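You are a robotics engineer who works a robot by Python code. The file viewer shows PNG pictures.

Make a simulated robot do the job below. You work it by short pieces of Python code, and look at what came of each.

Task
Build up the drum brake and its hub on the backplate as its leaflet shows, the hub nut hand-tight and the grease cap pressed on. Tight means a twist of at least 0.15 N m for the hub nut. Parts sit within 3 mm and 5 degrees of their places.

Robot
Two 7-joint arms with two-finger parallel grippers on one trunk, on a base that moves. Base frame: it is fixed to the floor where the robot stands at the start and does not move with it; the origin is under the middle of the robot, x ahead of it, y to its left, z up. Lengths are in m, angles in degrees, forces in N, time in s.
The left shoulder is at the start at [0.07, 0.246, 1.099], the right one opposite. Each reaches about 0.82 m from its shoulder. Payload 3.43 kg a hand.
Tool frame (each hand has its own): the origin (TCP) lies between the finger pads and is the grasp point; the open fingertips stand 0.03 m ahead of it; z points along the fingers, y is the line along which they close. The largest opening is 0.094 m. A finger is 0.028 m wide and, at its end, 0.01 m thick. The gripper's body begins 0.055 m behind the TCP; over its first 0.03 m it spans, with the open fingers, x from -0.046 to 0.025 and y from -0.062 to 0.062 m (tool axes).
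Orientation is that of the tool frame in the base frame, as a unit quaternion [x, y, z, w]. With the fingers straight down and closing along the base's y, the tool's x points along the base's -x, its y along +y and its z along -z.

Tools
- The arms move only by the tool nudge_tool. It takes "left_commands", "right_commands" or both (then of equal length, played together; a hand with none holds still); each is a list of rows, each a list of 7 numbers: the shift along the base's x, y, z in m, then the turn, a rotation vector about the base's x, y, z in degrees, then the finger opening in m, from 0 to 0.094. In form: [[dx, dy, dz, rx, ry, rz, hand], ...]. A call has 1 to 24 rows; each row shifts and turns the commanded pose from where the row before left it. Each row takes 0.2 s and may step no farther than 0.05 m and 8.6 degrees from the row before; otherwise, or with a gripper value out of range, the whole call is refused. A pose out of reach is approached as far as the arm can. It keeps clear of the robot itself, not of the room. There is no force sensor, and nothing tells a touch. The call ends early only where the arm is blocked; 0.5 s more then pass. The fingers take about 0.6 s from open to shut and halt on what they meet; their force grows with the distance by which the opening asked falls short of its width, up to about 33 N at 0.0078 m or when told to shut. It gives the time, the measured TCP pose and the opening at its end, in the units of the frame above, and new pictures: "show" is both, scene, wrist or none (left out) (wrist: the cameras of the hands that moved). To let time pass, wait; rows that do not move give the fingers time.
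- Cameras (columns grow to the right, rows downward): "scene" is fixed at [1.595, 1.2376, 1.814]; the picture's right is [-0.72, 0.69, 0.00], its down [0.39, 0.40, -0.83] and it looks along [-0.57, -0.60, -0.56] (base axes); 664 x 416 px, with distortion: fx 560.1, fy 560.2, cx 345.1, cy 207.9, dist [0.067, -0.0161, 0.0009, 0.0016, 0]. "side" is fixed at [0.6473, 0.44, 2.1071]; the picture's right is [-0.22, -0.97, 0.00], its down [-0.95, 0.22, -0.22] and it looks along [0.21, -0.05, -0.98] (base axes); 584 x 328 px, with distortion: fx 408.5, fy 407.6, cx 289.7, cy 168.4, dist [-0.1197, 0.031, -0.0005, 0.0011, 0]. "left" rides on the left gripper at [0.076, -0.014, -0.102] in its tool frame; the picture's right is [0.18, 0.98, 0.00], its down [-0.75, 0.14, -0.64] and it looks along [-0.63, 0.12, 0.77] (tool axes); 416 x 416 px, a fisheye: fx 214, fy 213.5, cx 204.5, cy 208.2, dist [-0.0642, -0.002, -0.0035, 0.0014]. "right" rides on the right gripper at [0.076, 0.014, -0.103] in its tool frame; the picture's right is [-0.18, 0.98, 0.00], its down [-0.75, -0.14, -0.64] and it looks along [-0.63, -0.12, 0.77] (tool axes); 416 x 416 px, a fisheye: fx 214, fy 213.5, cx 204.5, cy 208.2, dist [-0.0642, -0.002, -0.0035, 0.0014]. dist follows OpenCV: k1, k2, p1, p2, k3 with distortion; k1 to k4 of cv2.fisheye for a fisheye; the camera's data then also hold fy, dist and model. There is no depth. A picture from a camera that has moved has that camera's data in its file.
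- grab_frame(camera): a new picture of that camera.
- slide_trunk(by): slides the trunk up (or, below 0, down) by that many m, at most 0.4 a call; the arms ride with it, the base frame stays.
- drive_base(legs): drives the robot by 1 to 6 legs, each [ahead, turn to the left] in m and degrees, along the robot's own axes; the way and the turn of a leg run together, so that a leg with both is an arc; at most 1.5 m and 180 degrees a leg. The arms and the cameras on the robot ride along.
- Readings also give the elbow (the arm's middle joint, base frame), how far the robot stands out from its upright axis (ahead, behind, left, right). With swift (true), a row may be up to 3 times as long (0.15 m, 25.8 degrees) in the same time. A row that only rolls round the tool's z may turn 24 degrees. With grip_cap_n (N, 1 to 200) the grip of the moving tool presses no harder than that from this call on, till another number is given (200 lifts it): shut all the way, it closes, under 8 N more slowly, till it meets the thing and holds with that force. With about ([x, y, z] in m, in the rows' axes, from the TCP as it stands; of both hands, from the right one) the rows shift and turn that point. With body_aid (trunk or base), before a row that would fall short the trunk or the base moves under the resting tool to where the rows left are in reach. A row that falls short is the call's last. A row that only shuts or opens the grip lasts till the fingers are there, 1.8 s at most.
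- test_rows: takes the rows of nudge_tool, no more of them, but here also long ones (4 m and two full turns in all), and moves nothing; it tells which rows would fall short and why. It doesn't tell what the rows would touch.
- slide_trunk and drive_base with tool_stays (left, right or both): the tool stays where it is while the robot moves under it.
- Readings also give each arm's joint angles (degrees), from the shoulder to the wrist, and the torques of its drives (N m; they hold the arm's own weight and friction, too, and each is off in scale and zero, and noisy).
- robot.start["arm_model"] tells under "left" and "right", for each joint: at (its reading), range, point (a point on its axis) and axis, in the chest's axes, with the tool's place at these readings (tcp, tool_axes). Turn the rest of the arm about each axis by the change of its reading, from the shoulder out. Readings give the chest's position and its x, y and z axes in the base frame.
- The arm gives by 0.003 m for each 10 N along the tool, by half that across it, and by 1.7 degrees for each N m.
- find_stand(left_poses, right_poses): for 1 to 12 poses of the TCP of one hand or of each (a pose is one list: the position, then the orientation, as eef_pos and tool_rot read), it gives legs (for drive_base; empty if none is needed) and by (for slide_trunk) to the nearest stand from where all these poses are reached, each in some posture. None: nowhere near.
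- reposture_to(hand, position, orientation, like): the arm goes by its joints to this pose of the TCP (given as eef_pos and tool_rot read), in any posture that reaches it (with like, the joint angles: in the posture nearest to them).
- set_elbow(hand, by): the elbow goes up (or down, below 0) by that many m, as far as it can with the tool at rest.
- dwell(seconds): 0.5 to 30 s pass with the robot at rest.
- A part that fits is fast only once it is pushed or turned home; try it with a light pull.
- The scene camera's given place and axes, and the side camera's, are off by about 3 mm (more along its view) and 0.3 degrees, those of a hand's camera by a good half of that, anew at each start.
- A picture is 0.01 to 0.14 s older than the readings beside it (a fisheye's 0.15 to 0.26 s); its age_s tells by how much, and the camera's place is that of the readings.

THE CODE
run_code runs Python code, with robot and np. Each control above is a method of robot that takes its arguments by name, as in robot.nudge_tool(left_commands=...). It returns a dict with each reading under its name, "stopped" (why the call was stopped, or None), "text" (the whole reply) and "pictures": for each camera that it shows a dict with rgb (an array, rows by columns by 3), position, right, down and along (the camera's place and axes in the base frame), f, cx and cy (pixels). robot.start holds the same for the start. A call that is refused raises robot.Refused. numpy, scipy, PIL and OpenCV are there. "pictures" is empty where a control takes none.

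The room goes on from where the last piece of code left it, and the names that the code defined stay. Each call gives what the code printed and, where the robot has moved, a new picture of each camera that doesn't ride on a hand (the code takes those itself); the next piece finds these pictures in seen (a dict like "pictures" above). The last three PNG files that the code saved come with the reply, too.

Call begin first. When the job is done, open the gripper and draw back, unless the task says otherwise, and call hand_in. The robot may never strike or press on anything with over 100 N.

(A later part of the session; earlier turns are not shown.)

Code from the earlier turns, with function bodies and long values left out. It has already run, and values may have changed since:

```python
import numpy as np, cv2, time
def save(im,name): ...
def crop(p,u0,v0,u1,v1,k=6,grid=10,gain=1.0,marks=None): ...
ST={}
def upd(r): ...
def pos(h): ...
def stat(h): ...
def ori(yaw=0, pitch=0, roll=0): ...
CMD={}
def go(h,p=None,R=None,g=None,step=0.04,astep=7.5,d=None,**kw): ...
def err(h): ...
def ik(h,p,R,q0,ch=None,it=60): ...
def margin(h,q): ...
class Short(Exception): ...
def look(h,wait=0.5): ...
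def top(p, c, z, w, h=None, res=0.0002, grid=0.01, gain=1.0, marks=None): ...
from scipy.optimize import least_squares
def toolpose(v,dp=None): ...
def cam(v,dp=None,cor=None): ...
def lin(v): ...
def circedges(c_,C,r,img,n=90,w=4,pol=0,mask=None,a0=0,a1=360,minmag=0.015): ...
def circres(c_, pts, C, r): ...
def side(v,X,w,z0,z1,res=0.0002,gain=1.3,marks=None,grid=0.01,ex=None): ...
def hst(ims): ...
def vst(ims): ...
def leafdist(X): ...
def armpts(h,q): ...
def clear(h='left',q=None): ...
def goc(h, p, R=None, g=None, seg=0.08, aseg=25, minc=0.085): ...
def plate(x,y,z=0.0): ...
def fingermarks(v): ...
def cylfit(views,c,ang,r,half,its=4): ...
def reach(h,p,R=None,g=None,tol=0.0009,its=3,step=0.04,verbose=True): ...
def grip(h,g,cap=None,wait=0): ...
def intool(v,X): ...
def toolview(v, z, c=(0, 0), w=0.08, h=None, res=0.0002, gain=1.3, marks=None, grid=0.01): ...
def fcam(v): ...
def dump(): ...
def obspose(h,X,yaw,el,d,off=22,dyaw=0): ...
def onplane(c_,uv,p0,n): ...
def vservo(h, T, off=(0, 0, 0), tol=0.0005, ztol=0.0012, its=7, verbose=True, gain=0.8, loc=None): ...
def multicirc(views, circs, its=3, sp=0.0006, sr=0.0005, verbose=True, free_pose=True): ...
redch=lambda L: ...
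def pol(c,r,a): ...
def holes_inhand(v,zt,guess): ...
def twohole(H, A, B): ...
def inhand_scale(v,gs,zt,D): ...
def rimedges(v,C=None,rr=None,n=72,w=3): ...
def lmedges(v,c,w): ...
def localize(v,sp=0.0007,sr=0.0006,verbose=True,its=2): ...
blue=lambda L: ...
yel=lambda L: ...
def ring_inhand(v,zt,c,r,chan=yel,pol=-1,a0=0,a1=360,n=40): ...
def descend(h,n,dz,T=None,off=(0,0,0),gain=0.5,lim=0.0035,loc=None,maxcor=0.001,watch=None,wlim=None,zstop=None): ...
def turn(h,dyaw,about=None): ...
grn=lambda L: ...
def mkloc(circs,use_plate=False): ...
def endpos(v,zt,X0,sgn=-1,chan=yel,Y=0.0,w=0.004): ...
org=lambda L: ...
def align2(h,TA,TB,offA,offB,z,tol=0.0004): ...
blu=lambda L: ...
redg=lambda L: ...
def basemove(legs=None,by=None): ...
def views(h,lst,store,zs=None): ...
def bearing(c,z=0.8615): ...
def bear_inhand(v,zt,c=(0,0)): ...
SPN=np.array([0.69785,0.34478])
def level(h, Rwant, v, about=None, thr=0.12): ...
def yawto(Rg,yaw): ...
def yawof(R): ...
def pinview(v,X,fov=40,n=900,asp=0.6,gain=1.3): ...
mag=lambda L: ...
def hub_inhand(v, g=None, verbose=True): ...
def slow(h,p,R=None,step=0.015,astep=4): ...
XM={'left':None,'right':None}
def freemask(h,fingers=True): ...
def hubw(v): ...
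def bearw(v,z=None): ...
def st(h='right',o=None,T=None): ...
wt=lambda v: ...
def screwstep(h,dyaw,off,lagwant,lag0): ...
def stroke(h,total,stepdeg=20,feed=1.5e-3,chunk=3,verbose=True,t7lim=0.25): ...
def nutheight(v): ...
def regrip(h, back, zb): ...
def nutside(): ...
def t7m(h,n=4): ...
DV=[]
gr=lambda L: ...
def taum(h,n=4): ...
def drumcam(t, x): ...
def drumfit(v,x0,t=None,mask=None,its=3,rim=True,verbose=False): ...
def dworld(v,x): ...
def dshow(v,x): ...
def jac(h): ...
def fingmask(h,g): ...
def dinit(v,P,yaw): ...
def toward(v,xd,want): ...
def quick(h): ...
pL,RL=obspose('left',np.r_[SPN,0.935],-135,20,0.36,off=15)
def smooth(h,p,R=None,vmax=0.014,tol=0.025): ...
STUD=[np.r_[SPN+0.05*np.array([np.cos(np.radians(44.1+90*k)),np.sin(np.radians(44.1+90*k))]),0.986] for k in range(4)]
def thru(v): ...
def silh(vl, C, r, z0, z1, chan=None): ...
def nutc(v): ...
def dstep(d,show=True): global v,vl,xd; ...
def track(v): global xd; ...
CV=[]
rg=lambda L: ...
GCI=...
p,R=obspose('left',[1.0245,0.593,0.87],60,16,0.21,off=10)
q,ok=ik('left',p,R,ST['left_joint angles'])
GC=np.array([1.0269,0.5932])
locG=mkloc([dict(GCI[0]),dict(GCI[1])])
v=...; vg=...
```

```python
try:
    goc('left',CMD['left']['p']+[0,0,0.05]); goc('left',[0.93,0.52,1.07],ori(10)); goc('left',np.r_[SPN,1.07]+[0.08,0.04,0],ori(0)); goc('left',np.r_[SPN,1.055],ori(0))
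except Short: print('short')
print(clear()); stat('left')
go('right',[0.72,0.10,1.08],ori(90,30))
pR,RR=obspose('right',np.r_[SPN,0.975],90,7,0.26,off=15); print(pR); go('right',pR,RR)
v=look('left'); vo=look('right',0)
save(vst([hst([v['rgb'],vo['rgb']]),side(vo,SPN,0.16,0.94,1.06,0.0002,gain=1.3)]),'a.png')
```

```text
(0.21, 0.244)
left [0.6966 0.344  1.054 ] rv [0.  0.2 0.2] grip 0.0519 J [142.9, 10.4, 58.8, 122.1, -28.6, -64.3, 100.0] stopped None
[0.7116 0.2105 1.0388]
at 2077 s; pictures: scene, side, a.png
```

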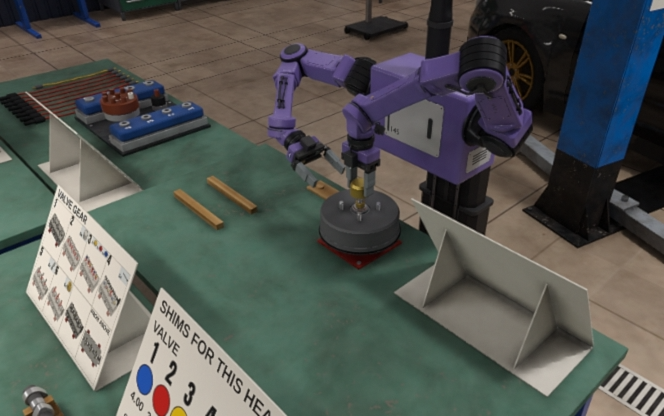

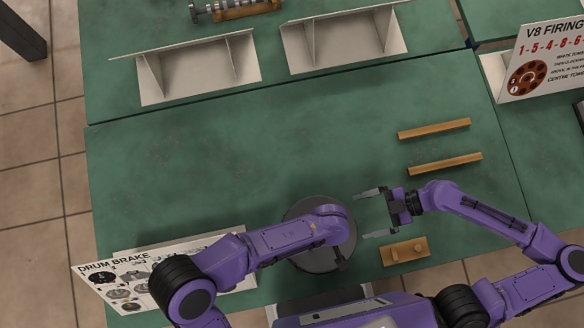

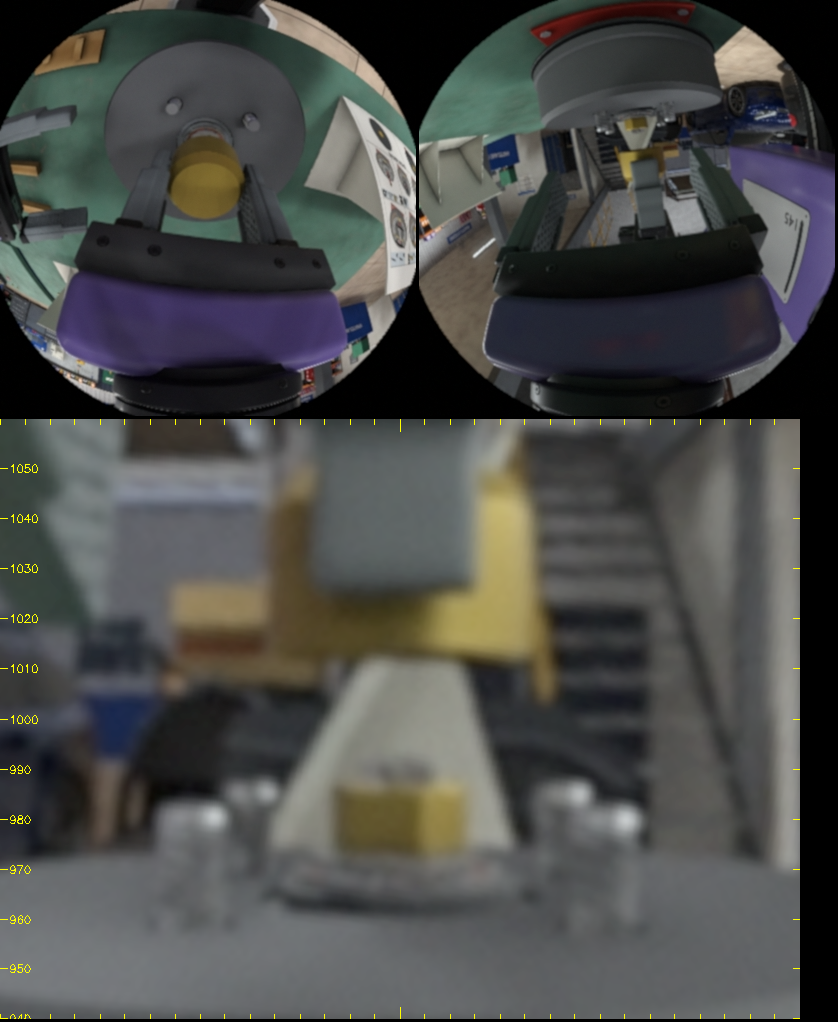

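```python
XM['left']=None
DR=dict(C=np.array([SPN[0],SPN[1]+0.0001,0.9603]),r=0.10804,pol=-1,chan=lambda L:L[...,0]-L[...,1],n=150,a0=45,a1=315,minmag=0.012)
locR=mkloc([DR]+[dict(C=STUD[k]-[0,0,0.0003],r=0.0052,pol=0,n=16,sel='far') for k in (1,2)])
OFF=np.array([-0.0002,-0.0002,0.040])
v=vservo('left',np.r_[SPN,0.997],OFF,tol=0.0006,ztol=0.001,loc=locR,its=4); locR(v)
v=vservo('left',np.r_[SPN,0.9755],OFF,tol=0.0005,ztol=0.001,loc=locR,its=5); locR(v)
vo=look('right',0)
def capshow(v,vo):
    tp,tR=toolpose(v); B=tp+tR@OFF
    a=top(cam(v),SPN-[0.02,0],0.970,0.09,0.06,0.00012,gain=1.5,marks=[(SPN[0],SPN[1],0.02425),(SPN[0],SPN[1],0.0267)])
    return vst([a,side(vo,SPN,0.10,0.95,1.01,0.00013,gain=1.5)])
print('cap',silh(vo,SPN,0.0267,0.978,0.99),'drum',silh(vo,SPN,0.108,0.925,0.95))
save(capshow(v,vo),'a.png')
```

```text
servo 4 err mm [-0.58  0.54  0.21] tcp [0.6972 0.3455 1.0372] rot [0.1  0.17 0.15]
loc [-0.61  0.15  1.21] [101, 9, 9]
servo 2 err mm [-0.21  0.22 -0.47] tcp [0.6975 0.3452 1.015 ] rot [0.06 0.15 0.16]
loc [-1.36  0.86  0.03] [94, 9, 9]
cap [1.95 0.35] drum [ 0.25 -0.55]
at 2085 s; pictures: scene, side, a.png
```

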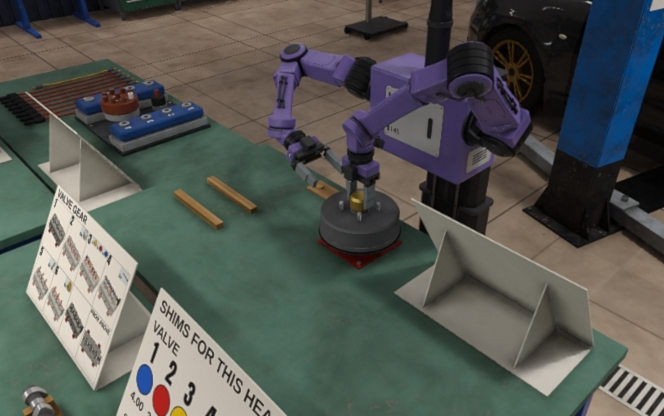

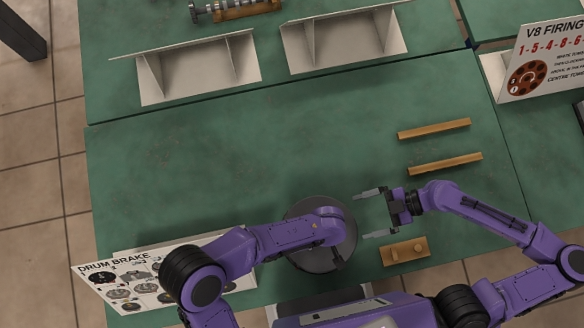

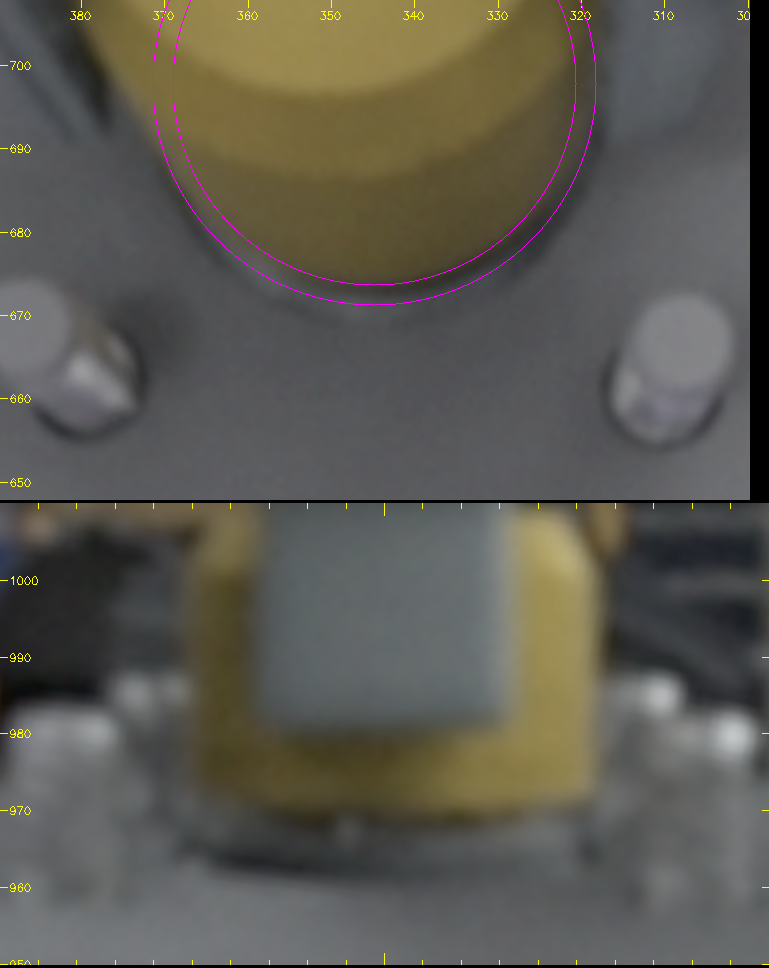

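```python
t=fcam(v); L=lin(v); img=(L[...,0]+L[...,1])/2-L[...,2]; img=img/(L.mean(2)+0.05)
C=np.array([0.0015,0,-0.040]); r=0.0265
for it in range(3):
    e=circedges(t,C,r,img,30,3,-1,None,125,235,0.005)
    s=least_squares(lambda x:circres(t,e,[x[0],x[1],C[2]],r),C[:2],loss='cauchy',f_scale=0.3,x_scale=1e-3); C[:2]=s.x
print('bottom in hand',C*1000,len(e))
C2=np.array([0.0015,0,-0.0115])
for it in range(3):
    e2=circedges(t,C2,0.0265,img,40,3,-1,None,-60,60,0.005)
    s=least_squares(lambda x:circres(t,e2,[x[0],x[1],C2[2]],0.0265),C2[:2],loss='cauchy',f_scale=0.3,x_scale=1e-3); C2[:2]=s.x
print('shoulder in hand',C2*1000,len(e2))
OFF=np.array([-0.0015,np.clip(C[1],-0.0005,0.0005),0.040])
v=vservo('left',np.r_[SPN,0.9745],OFF,tol=0.0004,ztol=0.001,loc=locR,its=6); vo=look('right',0)
print('cap',silh(vo,SPN,0.0267,0.978,0.99),'drum',silh(vo,SPN,0.108,0.925,0.95))
save(capshow(v,vo),'a.png')
```

```text
bottom in hand [  0.6605  -0.9541 -40.    ] 30
shoulder in hand [  2.1132   0.9631 -11.5   ] 40
servo 2 err mm [-0.27 -0.26  0.27] tcp [0.6962 0.3449 1.0148] rot [0.11 0.1  0.18]
cap [-3.15 -0.95] drum [ 0.35 -0.25]
at 2088 s; pictures: scene, side, a.png
```

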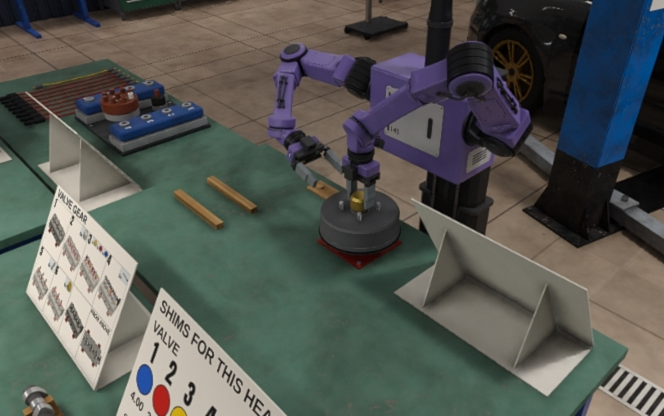

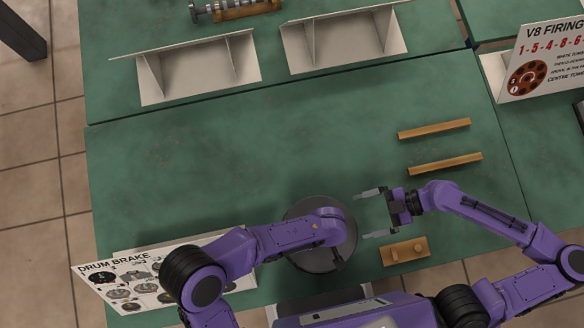

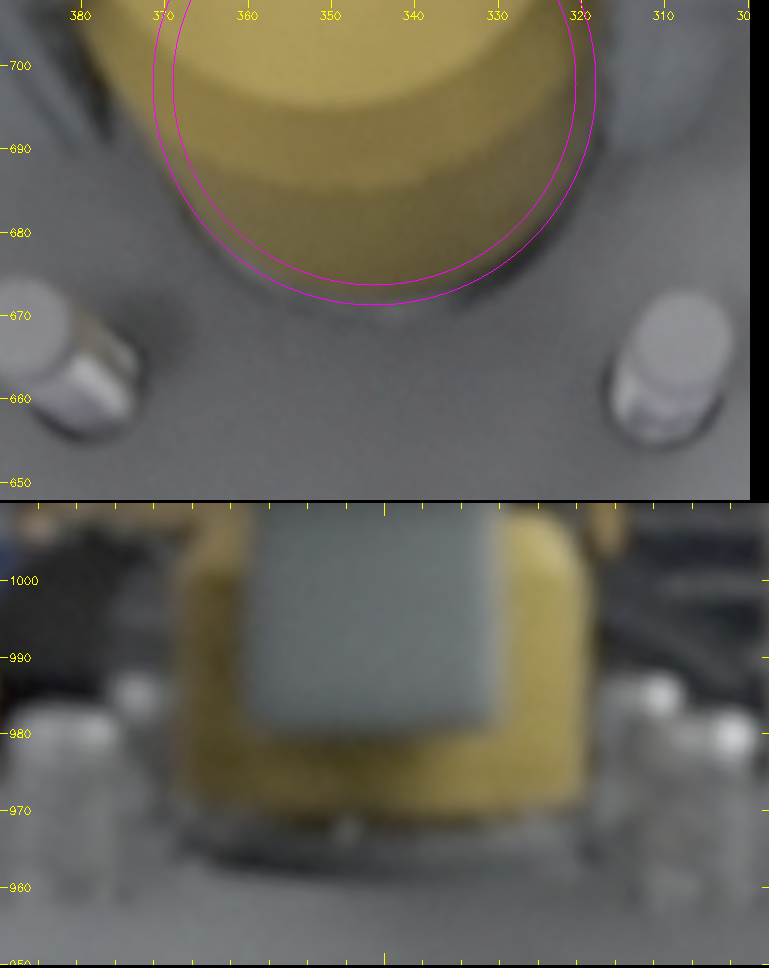

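```python
def capz(v):
    t=fcam(v); L=lin(v); img=(L[...,0]+L[...,1])/2-L[...,2]; img=img/(L.mean(2)+0.05)
    z=-0.0115
    for it in range(2):
        e2=circedges(t,[C2[0],C2[1],z],0.0265,img,30,3,-1,None,-50,50,0.005)
        z=least_squares(lambda x:circres(t,e2,[C2[0],C2[1],x[0]],0.0265),[z],loss='cauchy',f_scale=0.3,x_scale=1e-3).x[0]
    return [z*1000]
o=descend('left',9,0.0015,SPN,OFF,gain=0.3,loc=locR,lim=0.003,watch=capz,wlim=1.5)
v=o[-1]; vo=look('right',0); save(capshow(v,vo),'a.png')
```

```text
z 1013.5 (973.5) lag 0.4 xy [-0.1 -0.5] tilt [0.2 0.2 0.2] t1 9.94 [0.03]
 z 1012.0 (972.0) lag 0.4 xy [ 0.1 -0.7] tilt [0.2 0.2 0.2] t1 10.12 [0.02]
 z 1010.6 (970.6) lag 0.4 xy [ 0.  -0.8] tilt [0.1 0.2 0.2] t1 9.97 [0.12]
 z 1009.3 (969.3) lag 0.6 xy [ 0.2 -1.2] tilt [0.1 0.1 0.2] t1 10.17 [0.15]
 z 1009.0 (969.0) lag 1.9 xy [ 0.1 -1.1] tilt [0.2 0.  0.1] t1 9.22 [0.1]
 z 1009.0 (969.0) lag 3.4 xy [-0. -1.] tilt [ 0.3 -0.2  0.1] t1 7.72 [0.05]
 lag stop
at 2094 s; pictures: scene, side, a.png
```

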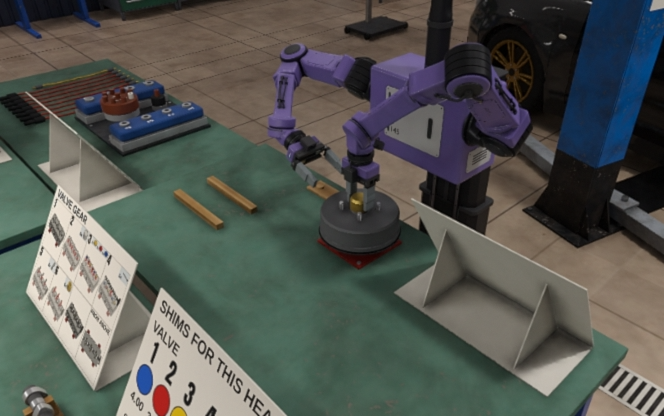

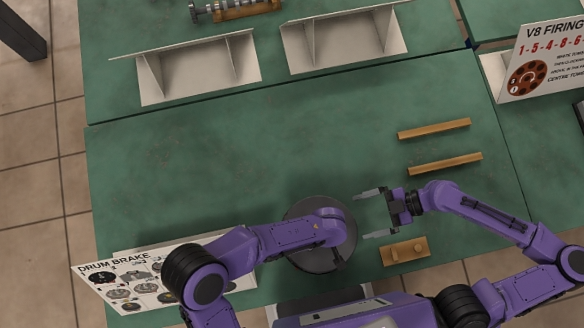

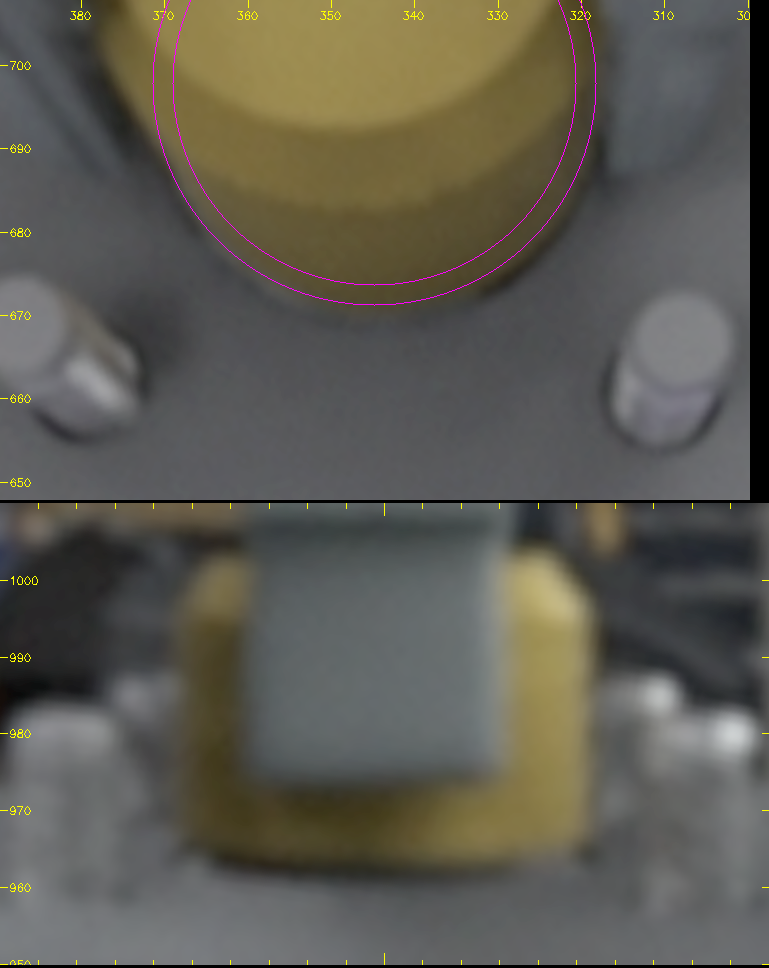

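```python
o=descend('left',6,0.0015,None,OFF,loc=locR,lim=0.0075,watch=capz,wlim=2.5)
v=o[-1]; vo=look('right',0); save(capshow(v,vo),'a.png'); print(err('left'),v['tau'])
```

```text
z 1009.0 (969.0) lag 1.3 xy [698.  343.8] tilt [ 0.4 -0.3  0.1] t1 6.46 [-0.04]
 z 1008.8 (968.8) lag 2.6 xy [697.9 343.8] tilt [ 0.3 -0.3  0.2] t1 5.67 [0.16]
 z 1007.7 (967.7) lag 3.1 xy [697.4 343.6] tilt [ 0.5 -0.4  0.2] t1 6.5 [0.46]
 z 1004.4 (964.4) lag 1.3 xy [697.1 344.4] tilt [-0.1  0.2  0.1] t1 7.34 [0.86]
 z 1003.8 (963.8) lag 2.2 xy [697.4 344.4] tilt [ 0.   0.1 -0.1] t1 6.68 [1.26]
 z 1003.2 (963.2) lag 3.0 xy [698.2 344.1] tilt [ 0.1  0.1 -0.1] t1 5.88 [1.76]
(array([ 0.19, -1.86,  4.18]), array([0.  , 0.23, 0.  ])) [5.88, 1.25, 1.74, -0.57, 0.22, 0.12, -0.02]
at 2101 s; pictures: scene, side, a.png
```

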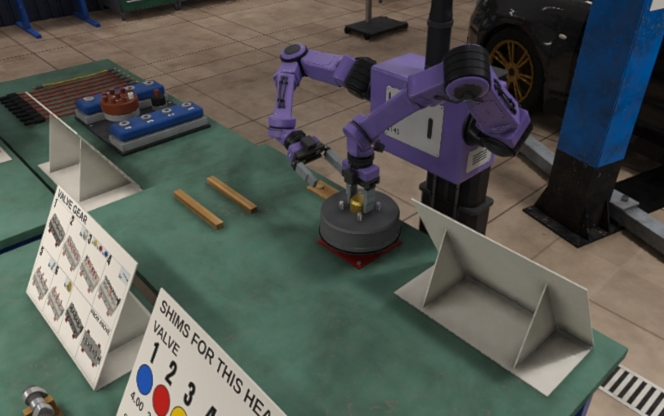

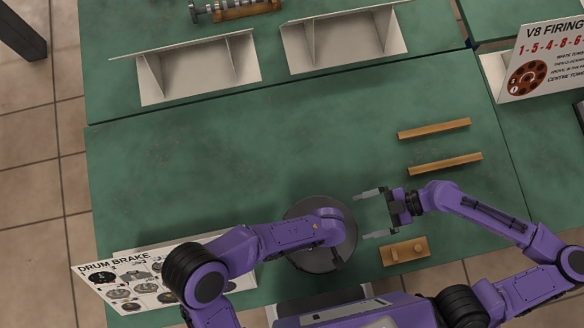

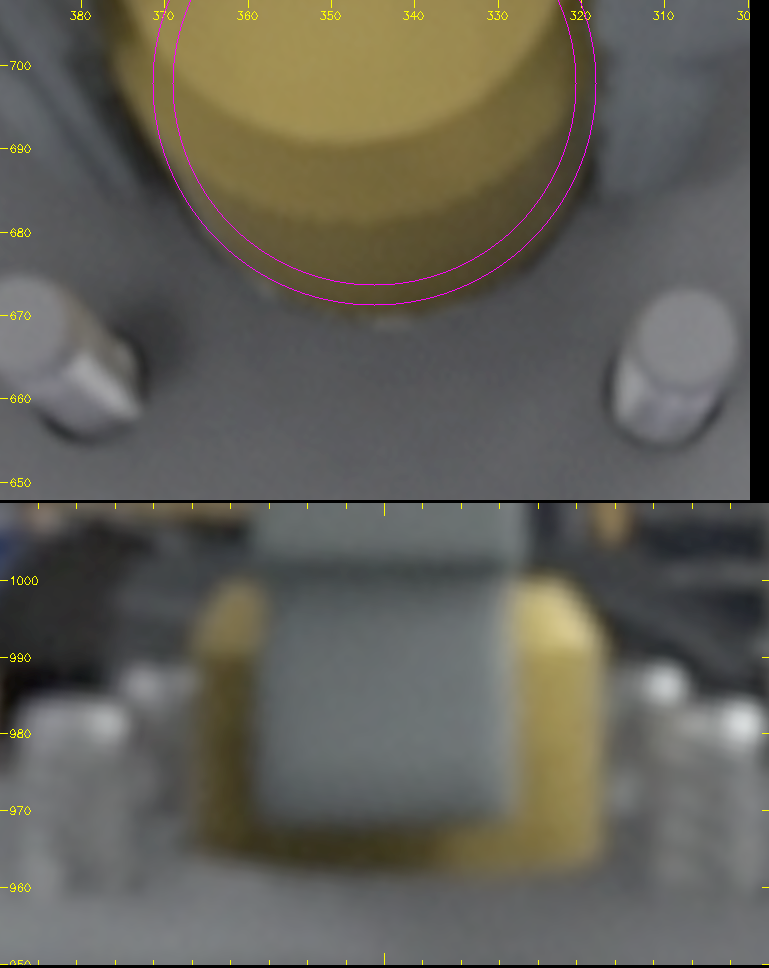

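```python
go('left',d=[0,0.001,0.0055],tol=0.014); grip('left',0.066,wait=1)
go('left',d=[0,0,0.042],step=0.015)
vo1=look('right'); 
grip('left',0.012)
v=vservo('left',np.r_[SPN,1.004],(0,0,0.03),tol=0.001,ztol=0.001,loc=locR,its=3)
o=descend('left',10,0.002,None,(0,0,0.03),loc=locR,lim=0.0105)
vo2=look('right',0)
go('left',d=[0,0,0.03],step=0.01,tol=0.014); vo3=look('right')
save(vst([side(x,SPN,0.12,0.95,1.01,0.00018,gain=1.5) for x in (vo1,vo2,vo3)]),'a.png')
```

```text
servo 1 err mm [-0.13 -0.07  0.49] tcp [0.6977 0.3446 1.0345] rot [ 0.16 -0.01 -0.09]
 z 1031.5 (1001.5) lag -1.0 xy [698.2 345.4] tilt [ 0.  -0.  -0.1] t1 10.04 
 z 1029.5 (999.5) lag -1.0 xy [698.4 345.2] tilt [ 0.2  0.1 -0.1] t1 9.91 
 z 1029.5 (999.5) lag 1.0 xy [698.4 345.2] tilt [ 0.1 -0.  -0.2] t1 8.51 
 z 1029.4 (999.4) lag 2.9 xy [698.5 345.2] tilt [ 0.1 -0.1 -0.1] t1 7.65 
 z 1029.4 (999.4) lag 4.9 xy [698.4 345.2] tilt [ 0.  -0.1 -0.1] t1 5.83 
 z 1029.4 (999.4) lag 6.8 xy [698.4 345.2] tilt [-0.  -0.2 -0.1] t1 4.19 
 z 1029.4 (999.4) lag 8.8 xy [698.4 345.2] tilt [-0.  -0.3 -0.1] t1 1.92 
 z 1029.4 (999.4) lag 10.9 xy [698.4 345.1] tilt [-0.  -0.4 -0.1] t1 0.47 
 lag stop
at 2117 s; pictures: scene, side, a.png
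```

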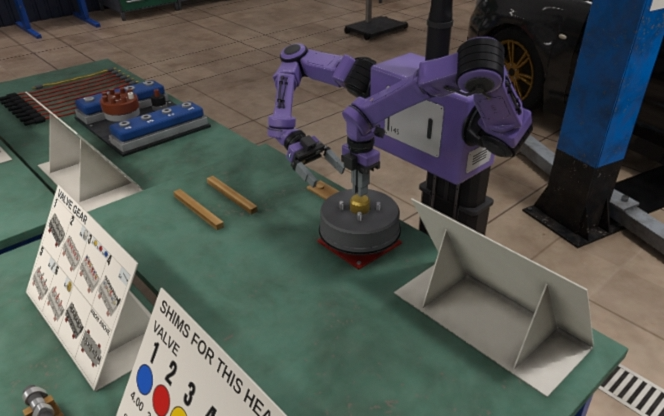

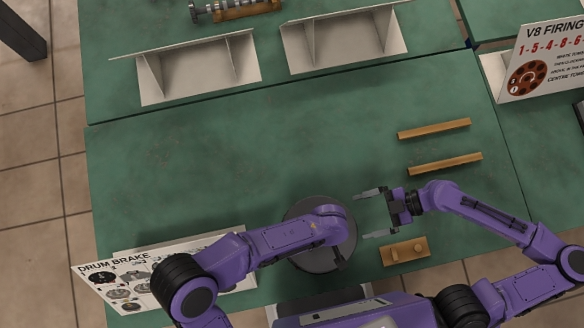

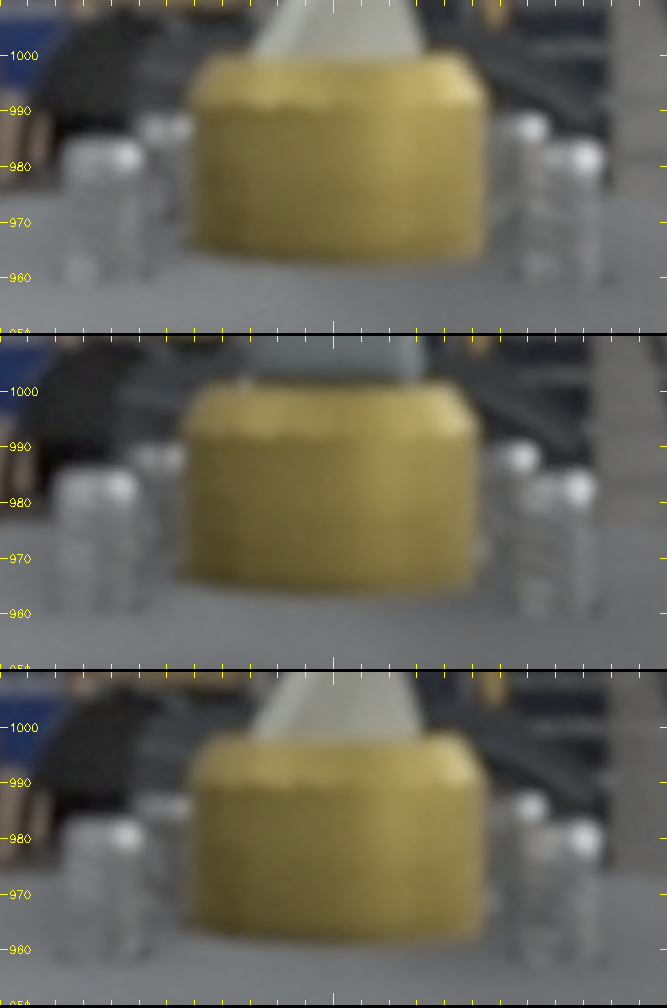

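```python
grip('left',0.066,wait=1)
v=vservo('left',np.r_[SPN,1.004],(0,0,0.03),tol=0.001,ztol=0.002,loc=locR,its=2)
go('left',d=[0,0,-0.026],step=0.013)
v=vservo('left',np.r_[SPN,0.978],(0,0,0.03),tol=0.0006,ztol=0.002,loc=locR,its=3)
print(grip('left',0.058)); print(grip('left',0.0,cap=3,wait=2))
vo1=look('right'); print(err('left'),ST['left_joint torques'])
for i in range(4):
    go('left',d=[0,0,0.002]); upd(robot.dwell(seconds=0.5)); print(pos('left'),err('left')[0],ST['left_joint torques'][:3],ST['left_grip_width'])
    if err('left')[0][2]<-5: break
vo2=look('right')
grip('left',0.066,wait=1); go('left',d=[0,0,0.04],step=0.015,grip_cap_n=200); vo3=look('right')
save(vst([side(x,SPN,0.12,0.95,1.01,0.00018,gain=1.5) for x in (vo1,vo2,vo3)]),'a.png')
```

```text
servo 1 err mm [-0.28  0.6  -0.79] tcp [0.6976 0.3454 1.0332] rot [-0.    0.08 -0.09]
servo 3 err mm [ 0.32 -0.59  0.19] tcp [0.6981 0.3441 1.0082] rot [ 0.11 -0.06 -0.09]
0.0583
0.0526
(array([ 0.67, -0.35, -2.25]), array([ 0.23,  0.11, -0.11])) [10.25, 4.63, 5.01, -4.21, -0.06, 0.2, -0.08]
[0.6999 0.3443 1.0086] [ 0.77 -0.35 -3.55] [11.54, 5.14, 5.57] 0.0527
[0.6983 0.3449 1.0115] [-0.83  0.25 -2.65] [10.52, 5.0, 5.12] 0.0524
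[0.6989 0.3451 1.0128] [-0.23  0.45 -3.35] [11.68, 5.62, 4.91] 0.0521
[0.6999 0.3449 1.0142] [ 0.77  0.25 -3.95] [11.28, 4.79, 5.94] 0.0523
at 2134 s; pictures: scene, side, a.png
```

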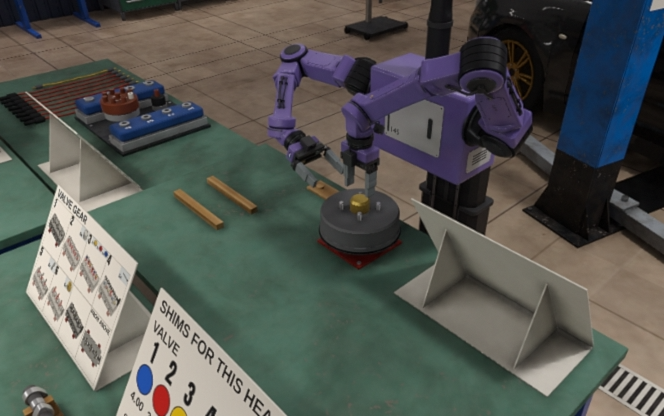

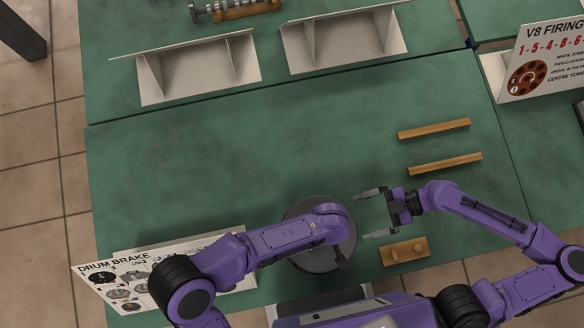

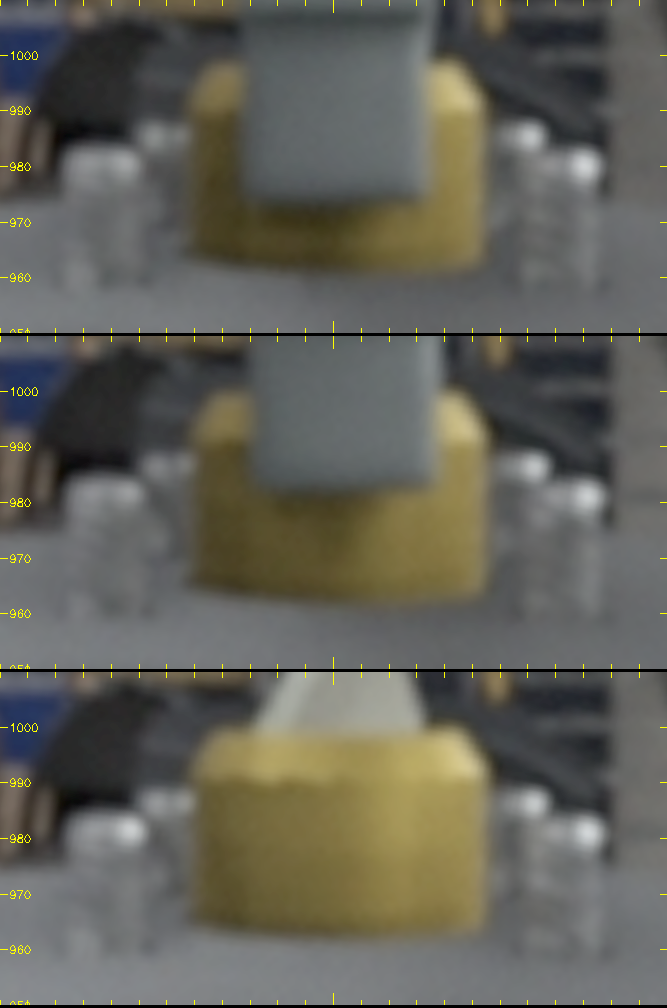

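```python
grip('left',0.094)
goc('left',[0.72,0.36,1.10],ori(-10)); vf=look('left')
go('right',d=[0,-0.03,0.05]); go('right',[0.73,0.08,1.10],ori(80,20))
# drum face thickness from an earlier picture through its bore (far wall of the bore)
c_=cam(DV[4]); d=np.array([0.8838,-0.1073])-c_['position'][:2]; d/=np.linalg.norm(d)
th=side(DV[4],np.array([0.8838,-0.1073])+d*0.0275,0.03,0.915,0.94,0.00008,gain=1.8,grid=0.005)
pR2,RR2=obspose('right',np.r_[SPN,0.915],90,8,0.33,off=15); print(pR2)
save(hst([vf['rgb'],th]),'a.png')
s0=robot.start['pictures']
save(vst([hst([s0['scene']['rgb'],s0['side']['rgb']])]),'b.png')
```

```text
[0.7116 0.1423 0.9908]
at 2140 s; pictures: scene, side, a.png, b.png
```

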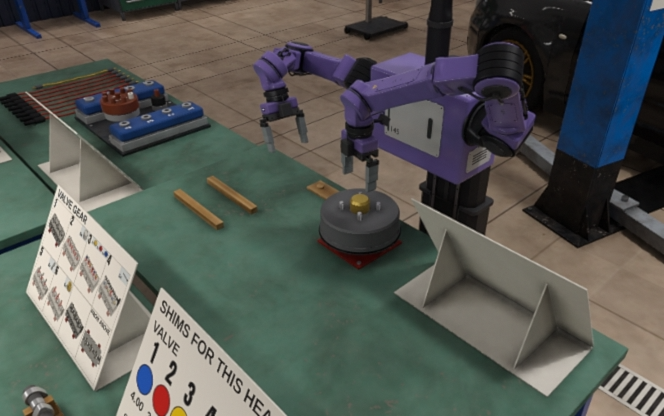

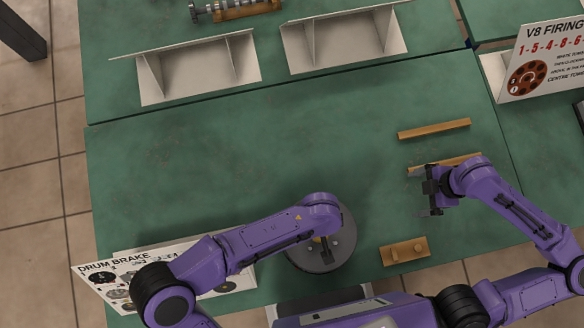

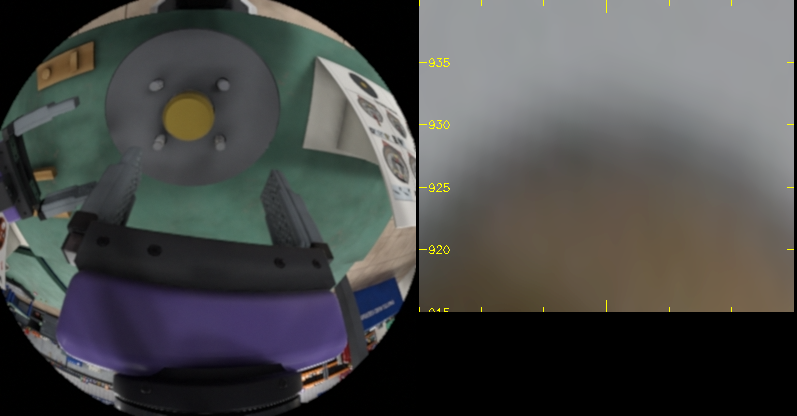

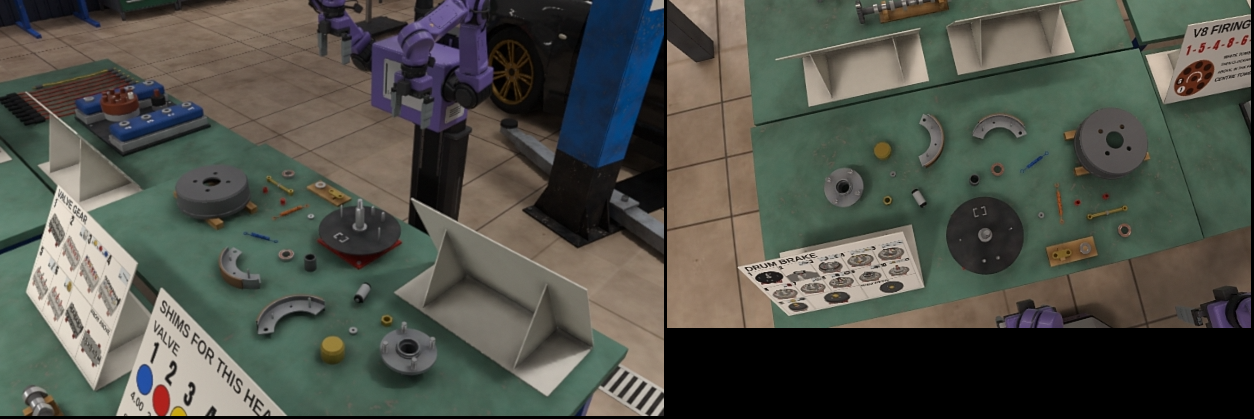

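```python
goc('left',[0.82,0.48,1.20],ori(-10),0.094)
go('right',[0.76,0.02,1.18],ori(70),0.094)
upd(robot.dwell(seconds=2)); stat('left'); stat('right'); print(clear())
sc=robot.grab_frame(camera='scene')['pictures']['scene']; sd=robot.grab_frame(camera='side')['pictures']['side']
save(hst([crop(sc,300,170,420,280,5,0),crop(sd,260,180,380,290,5,0)]),'a.png')
```

```text
left [0.8197 0.4805 1.2016] rv [  0.1   0.1 -10.1] grip 0.0938 J [147.5, 33.8, 55.1, 104.3, -13.9, -101.8, 75.3] stopped None
right [0.7584 0.0223 1.1775] rv [ 0.2 -0.2 70. ] grip 0.0939 J [144.0, 78.1, 62.8, 120.2, -16.4, -135.8, 23.5] stopped None
(0.182, 0.202)
at 2147 s; pictures: scene, side, a.png
```

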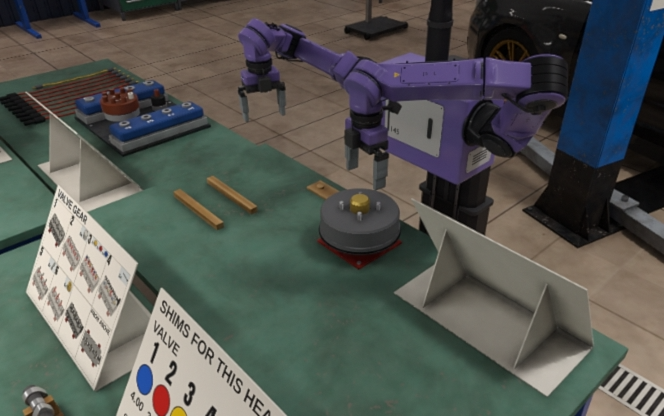

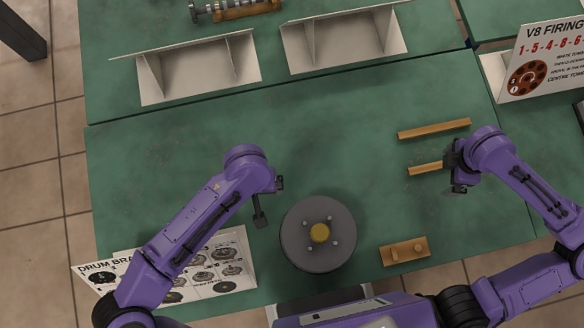

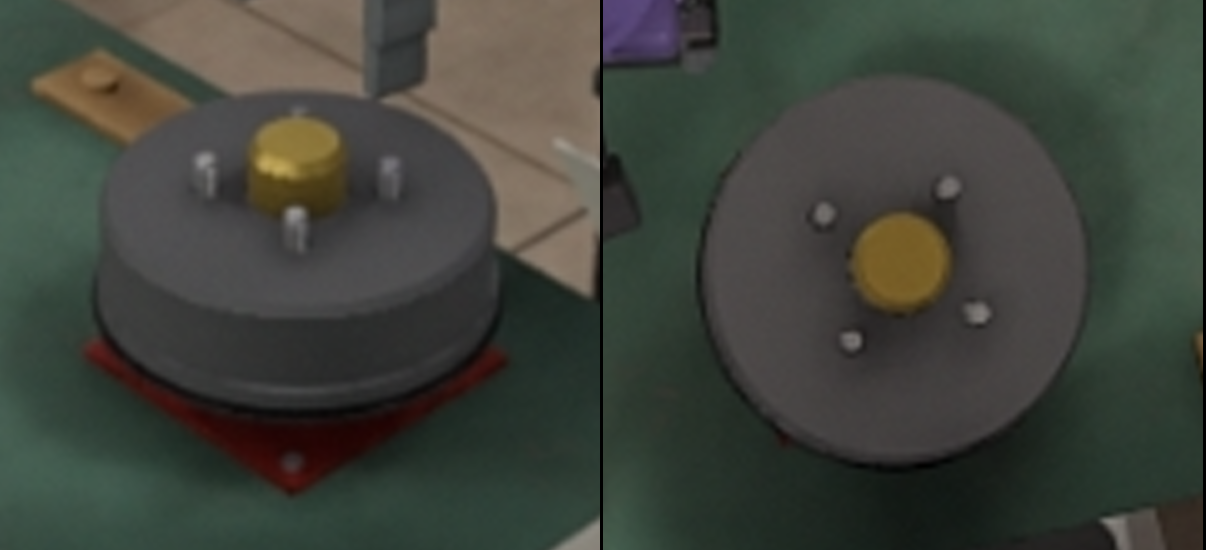

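Request:
hand_in()

```text
Handed in.
```

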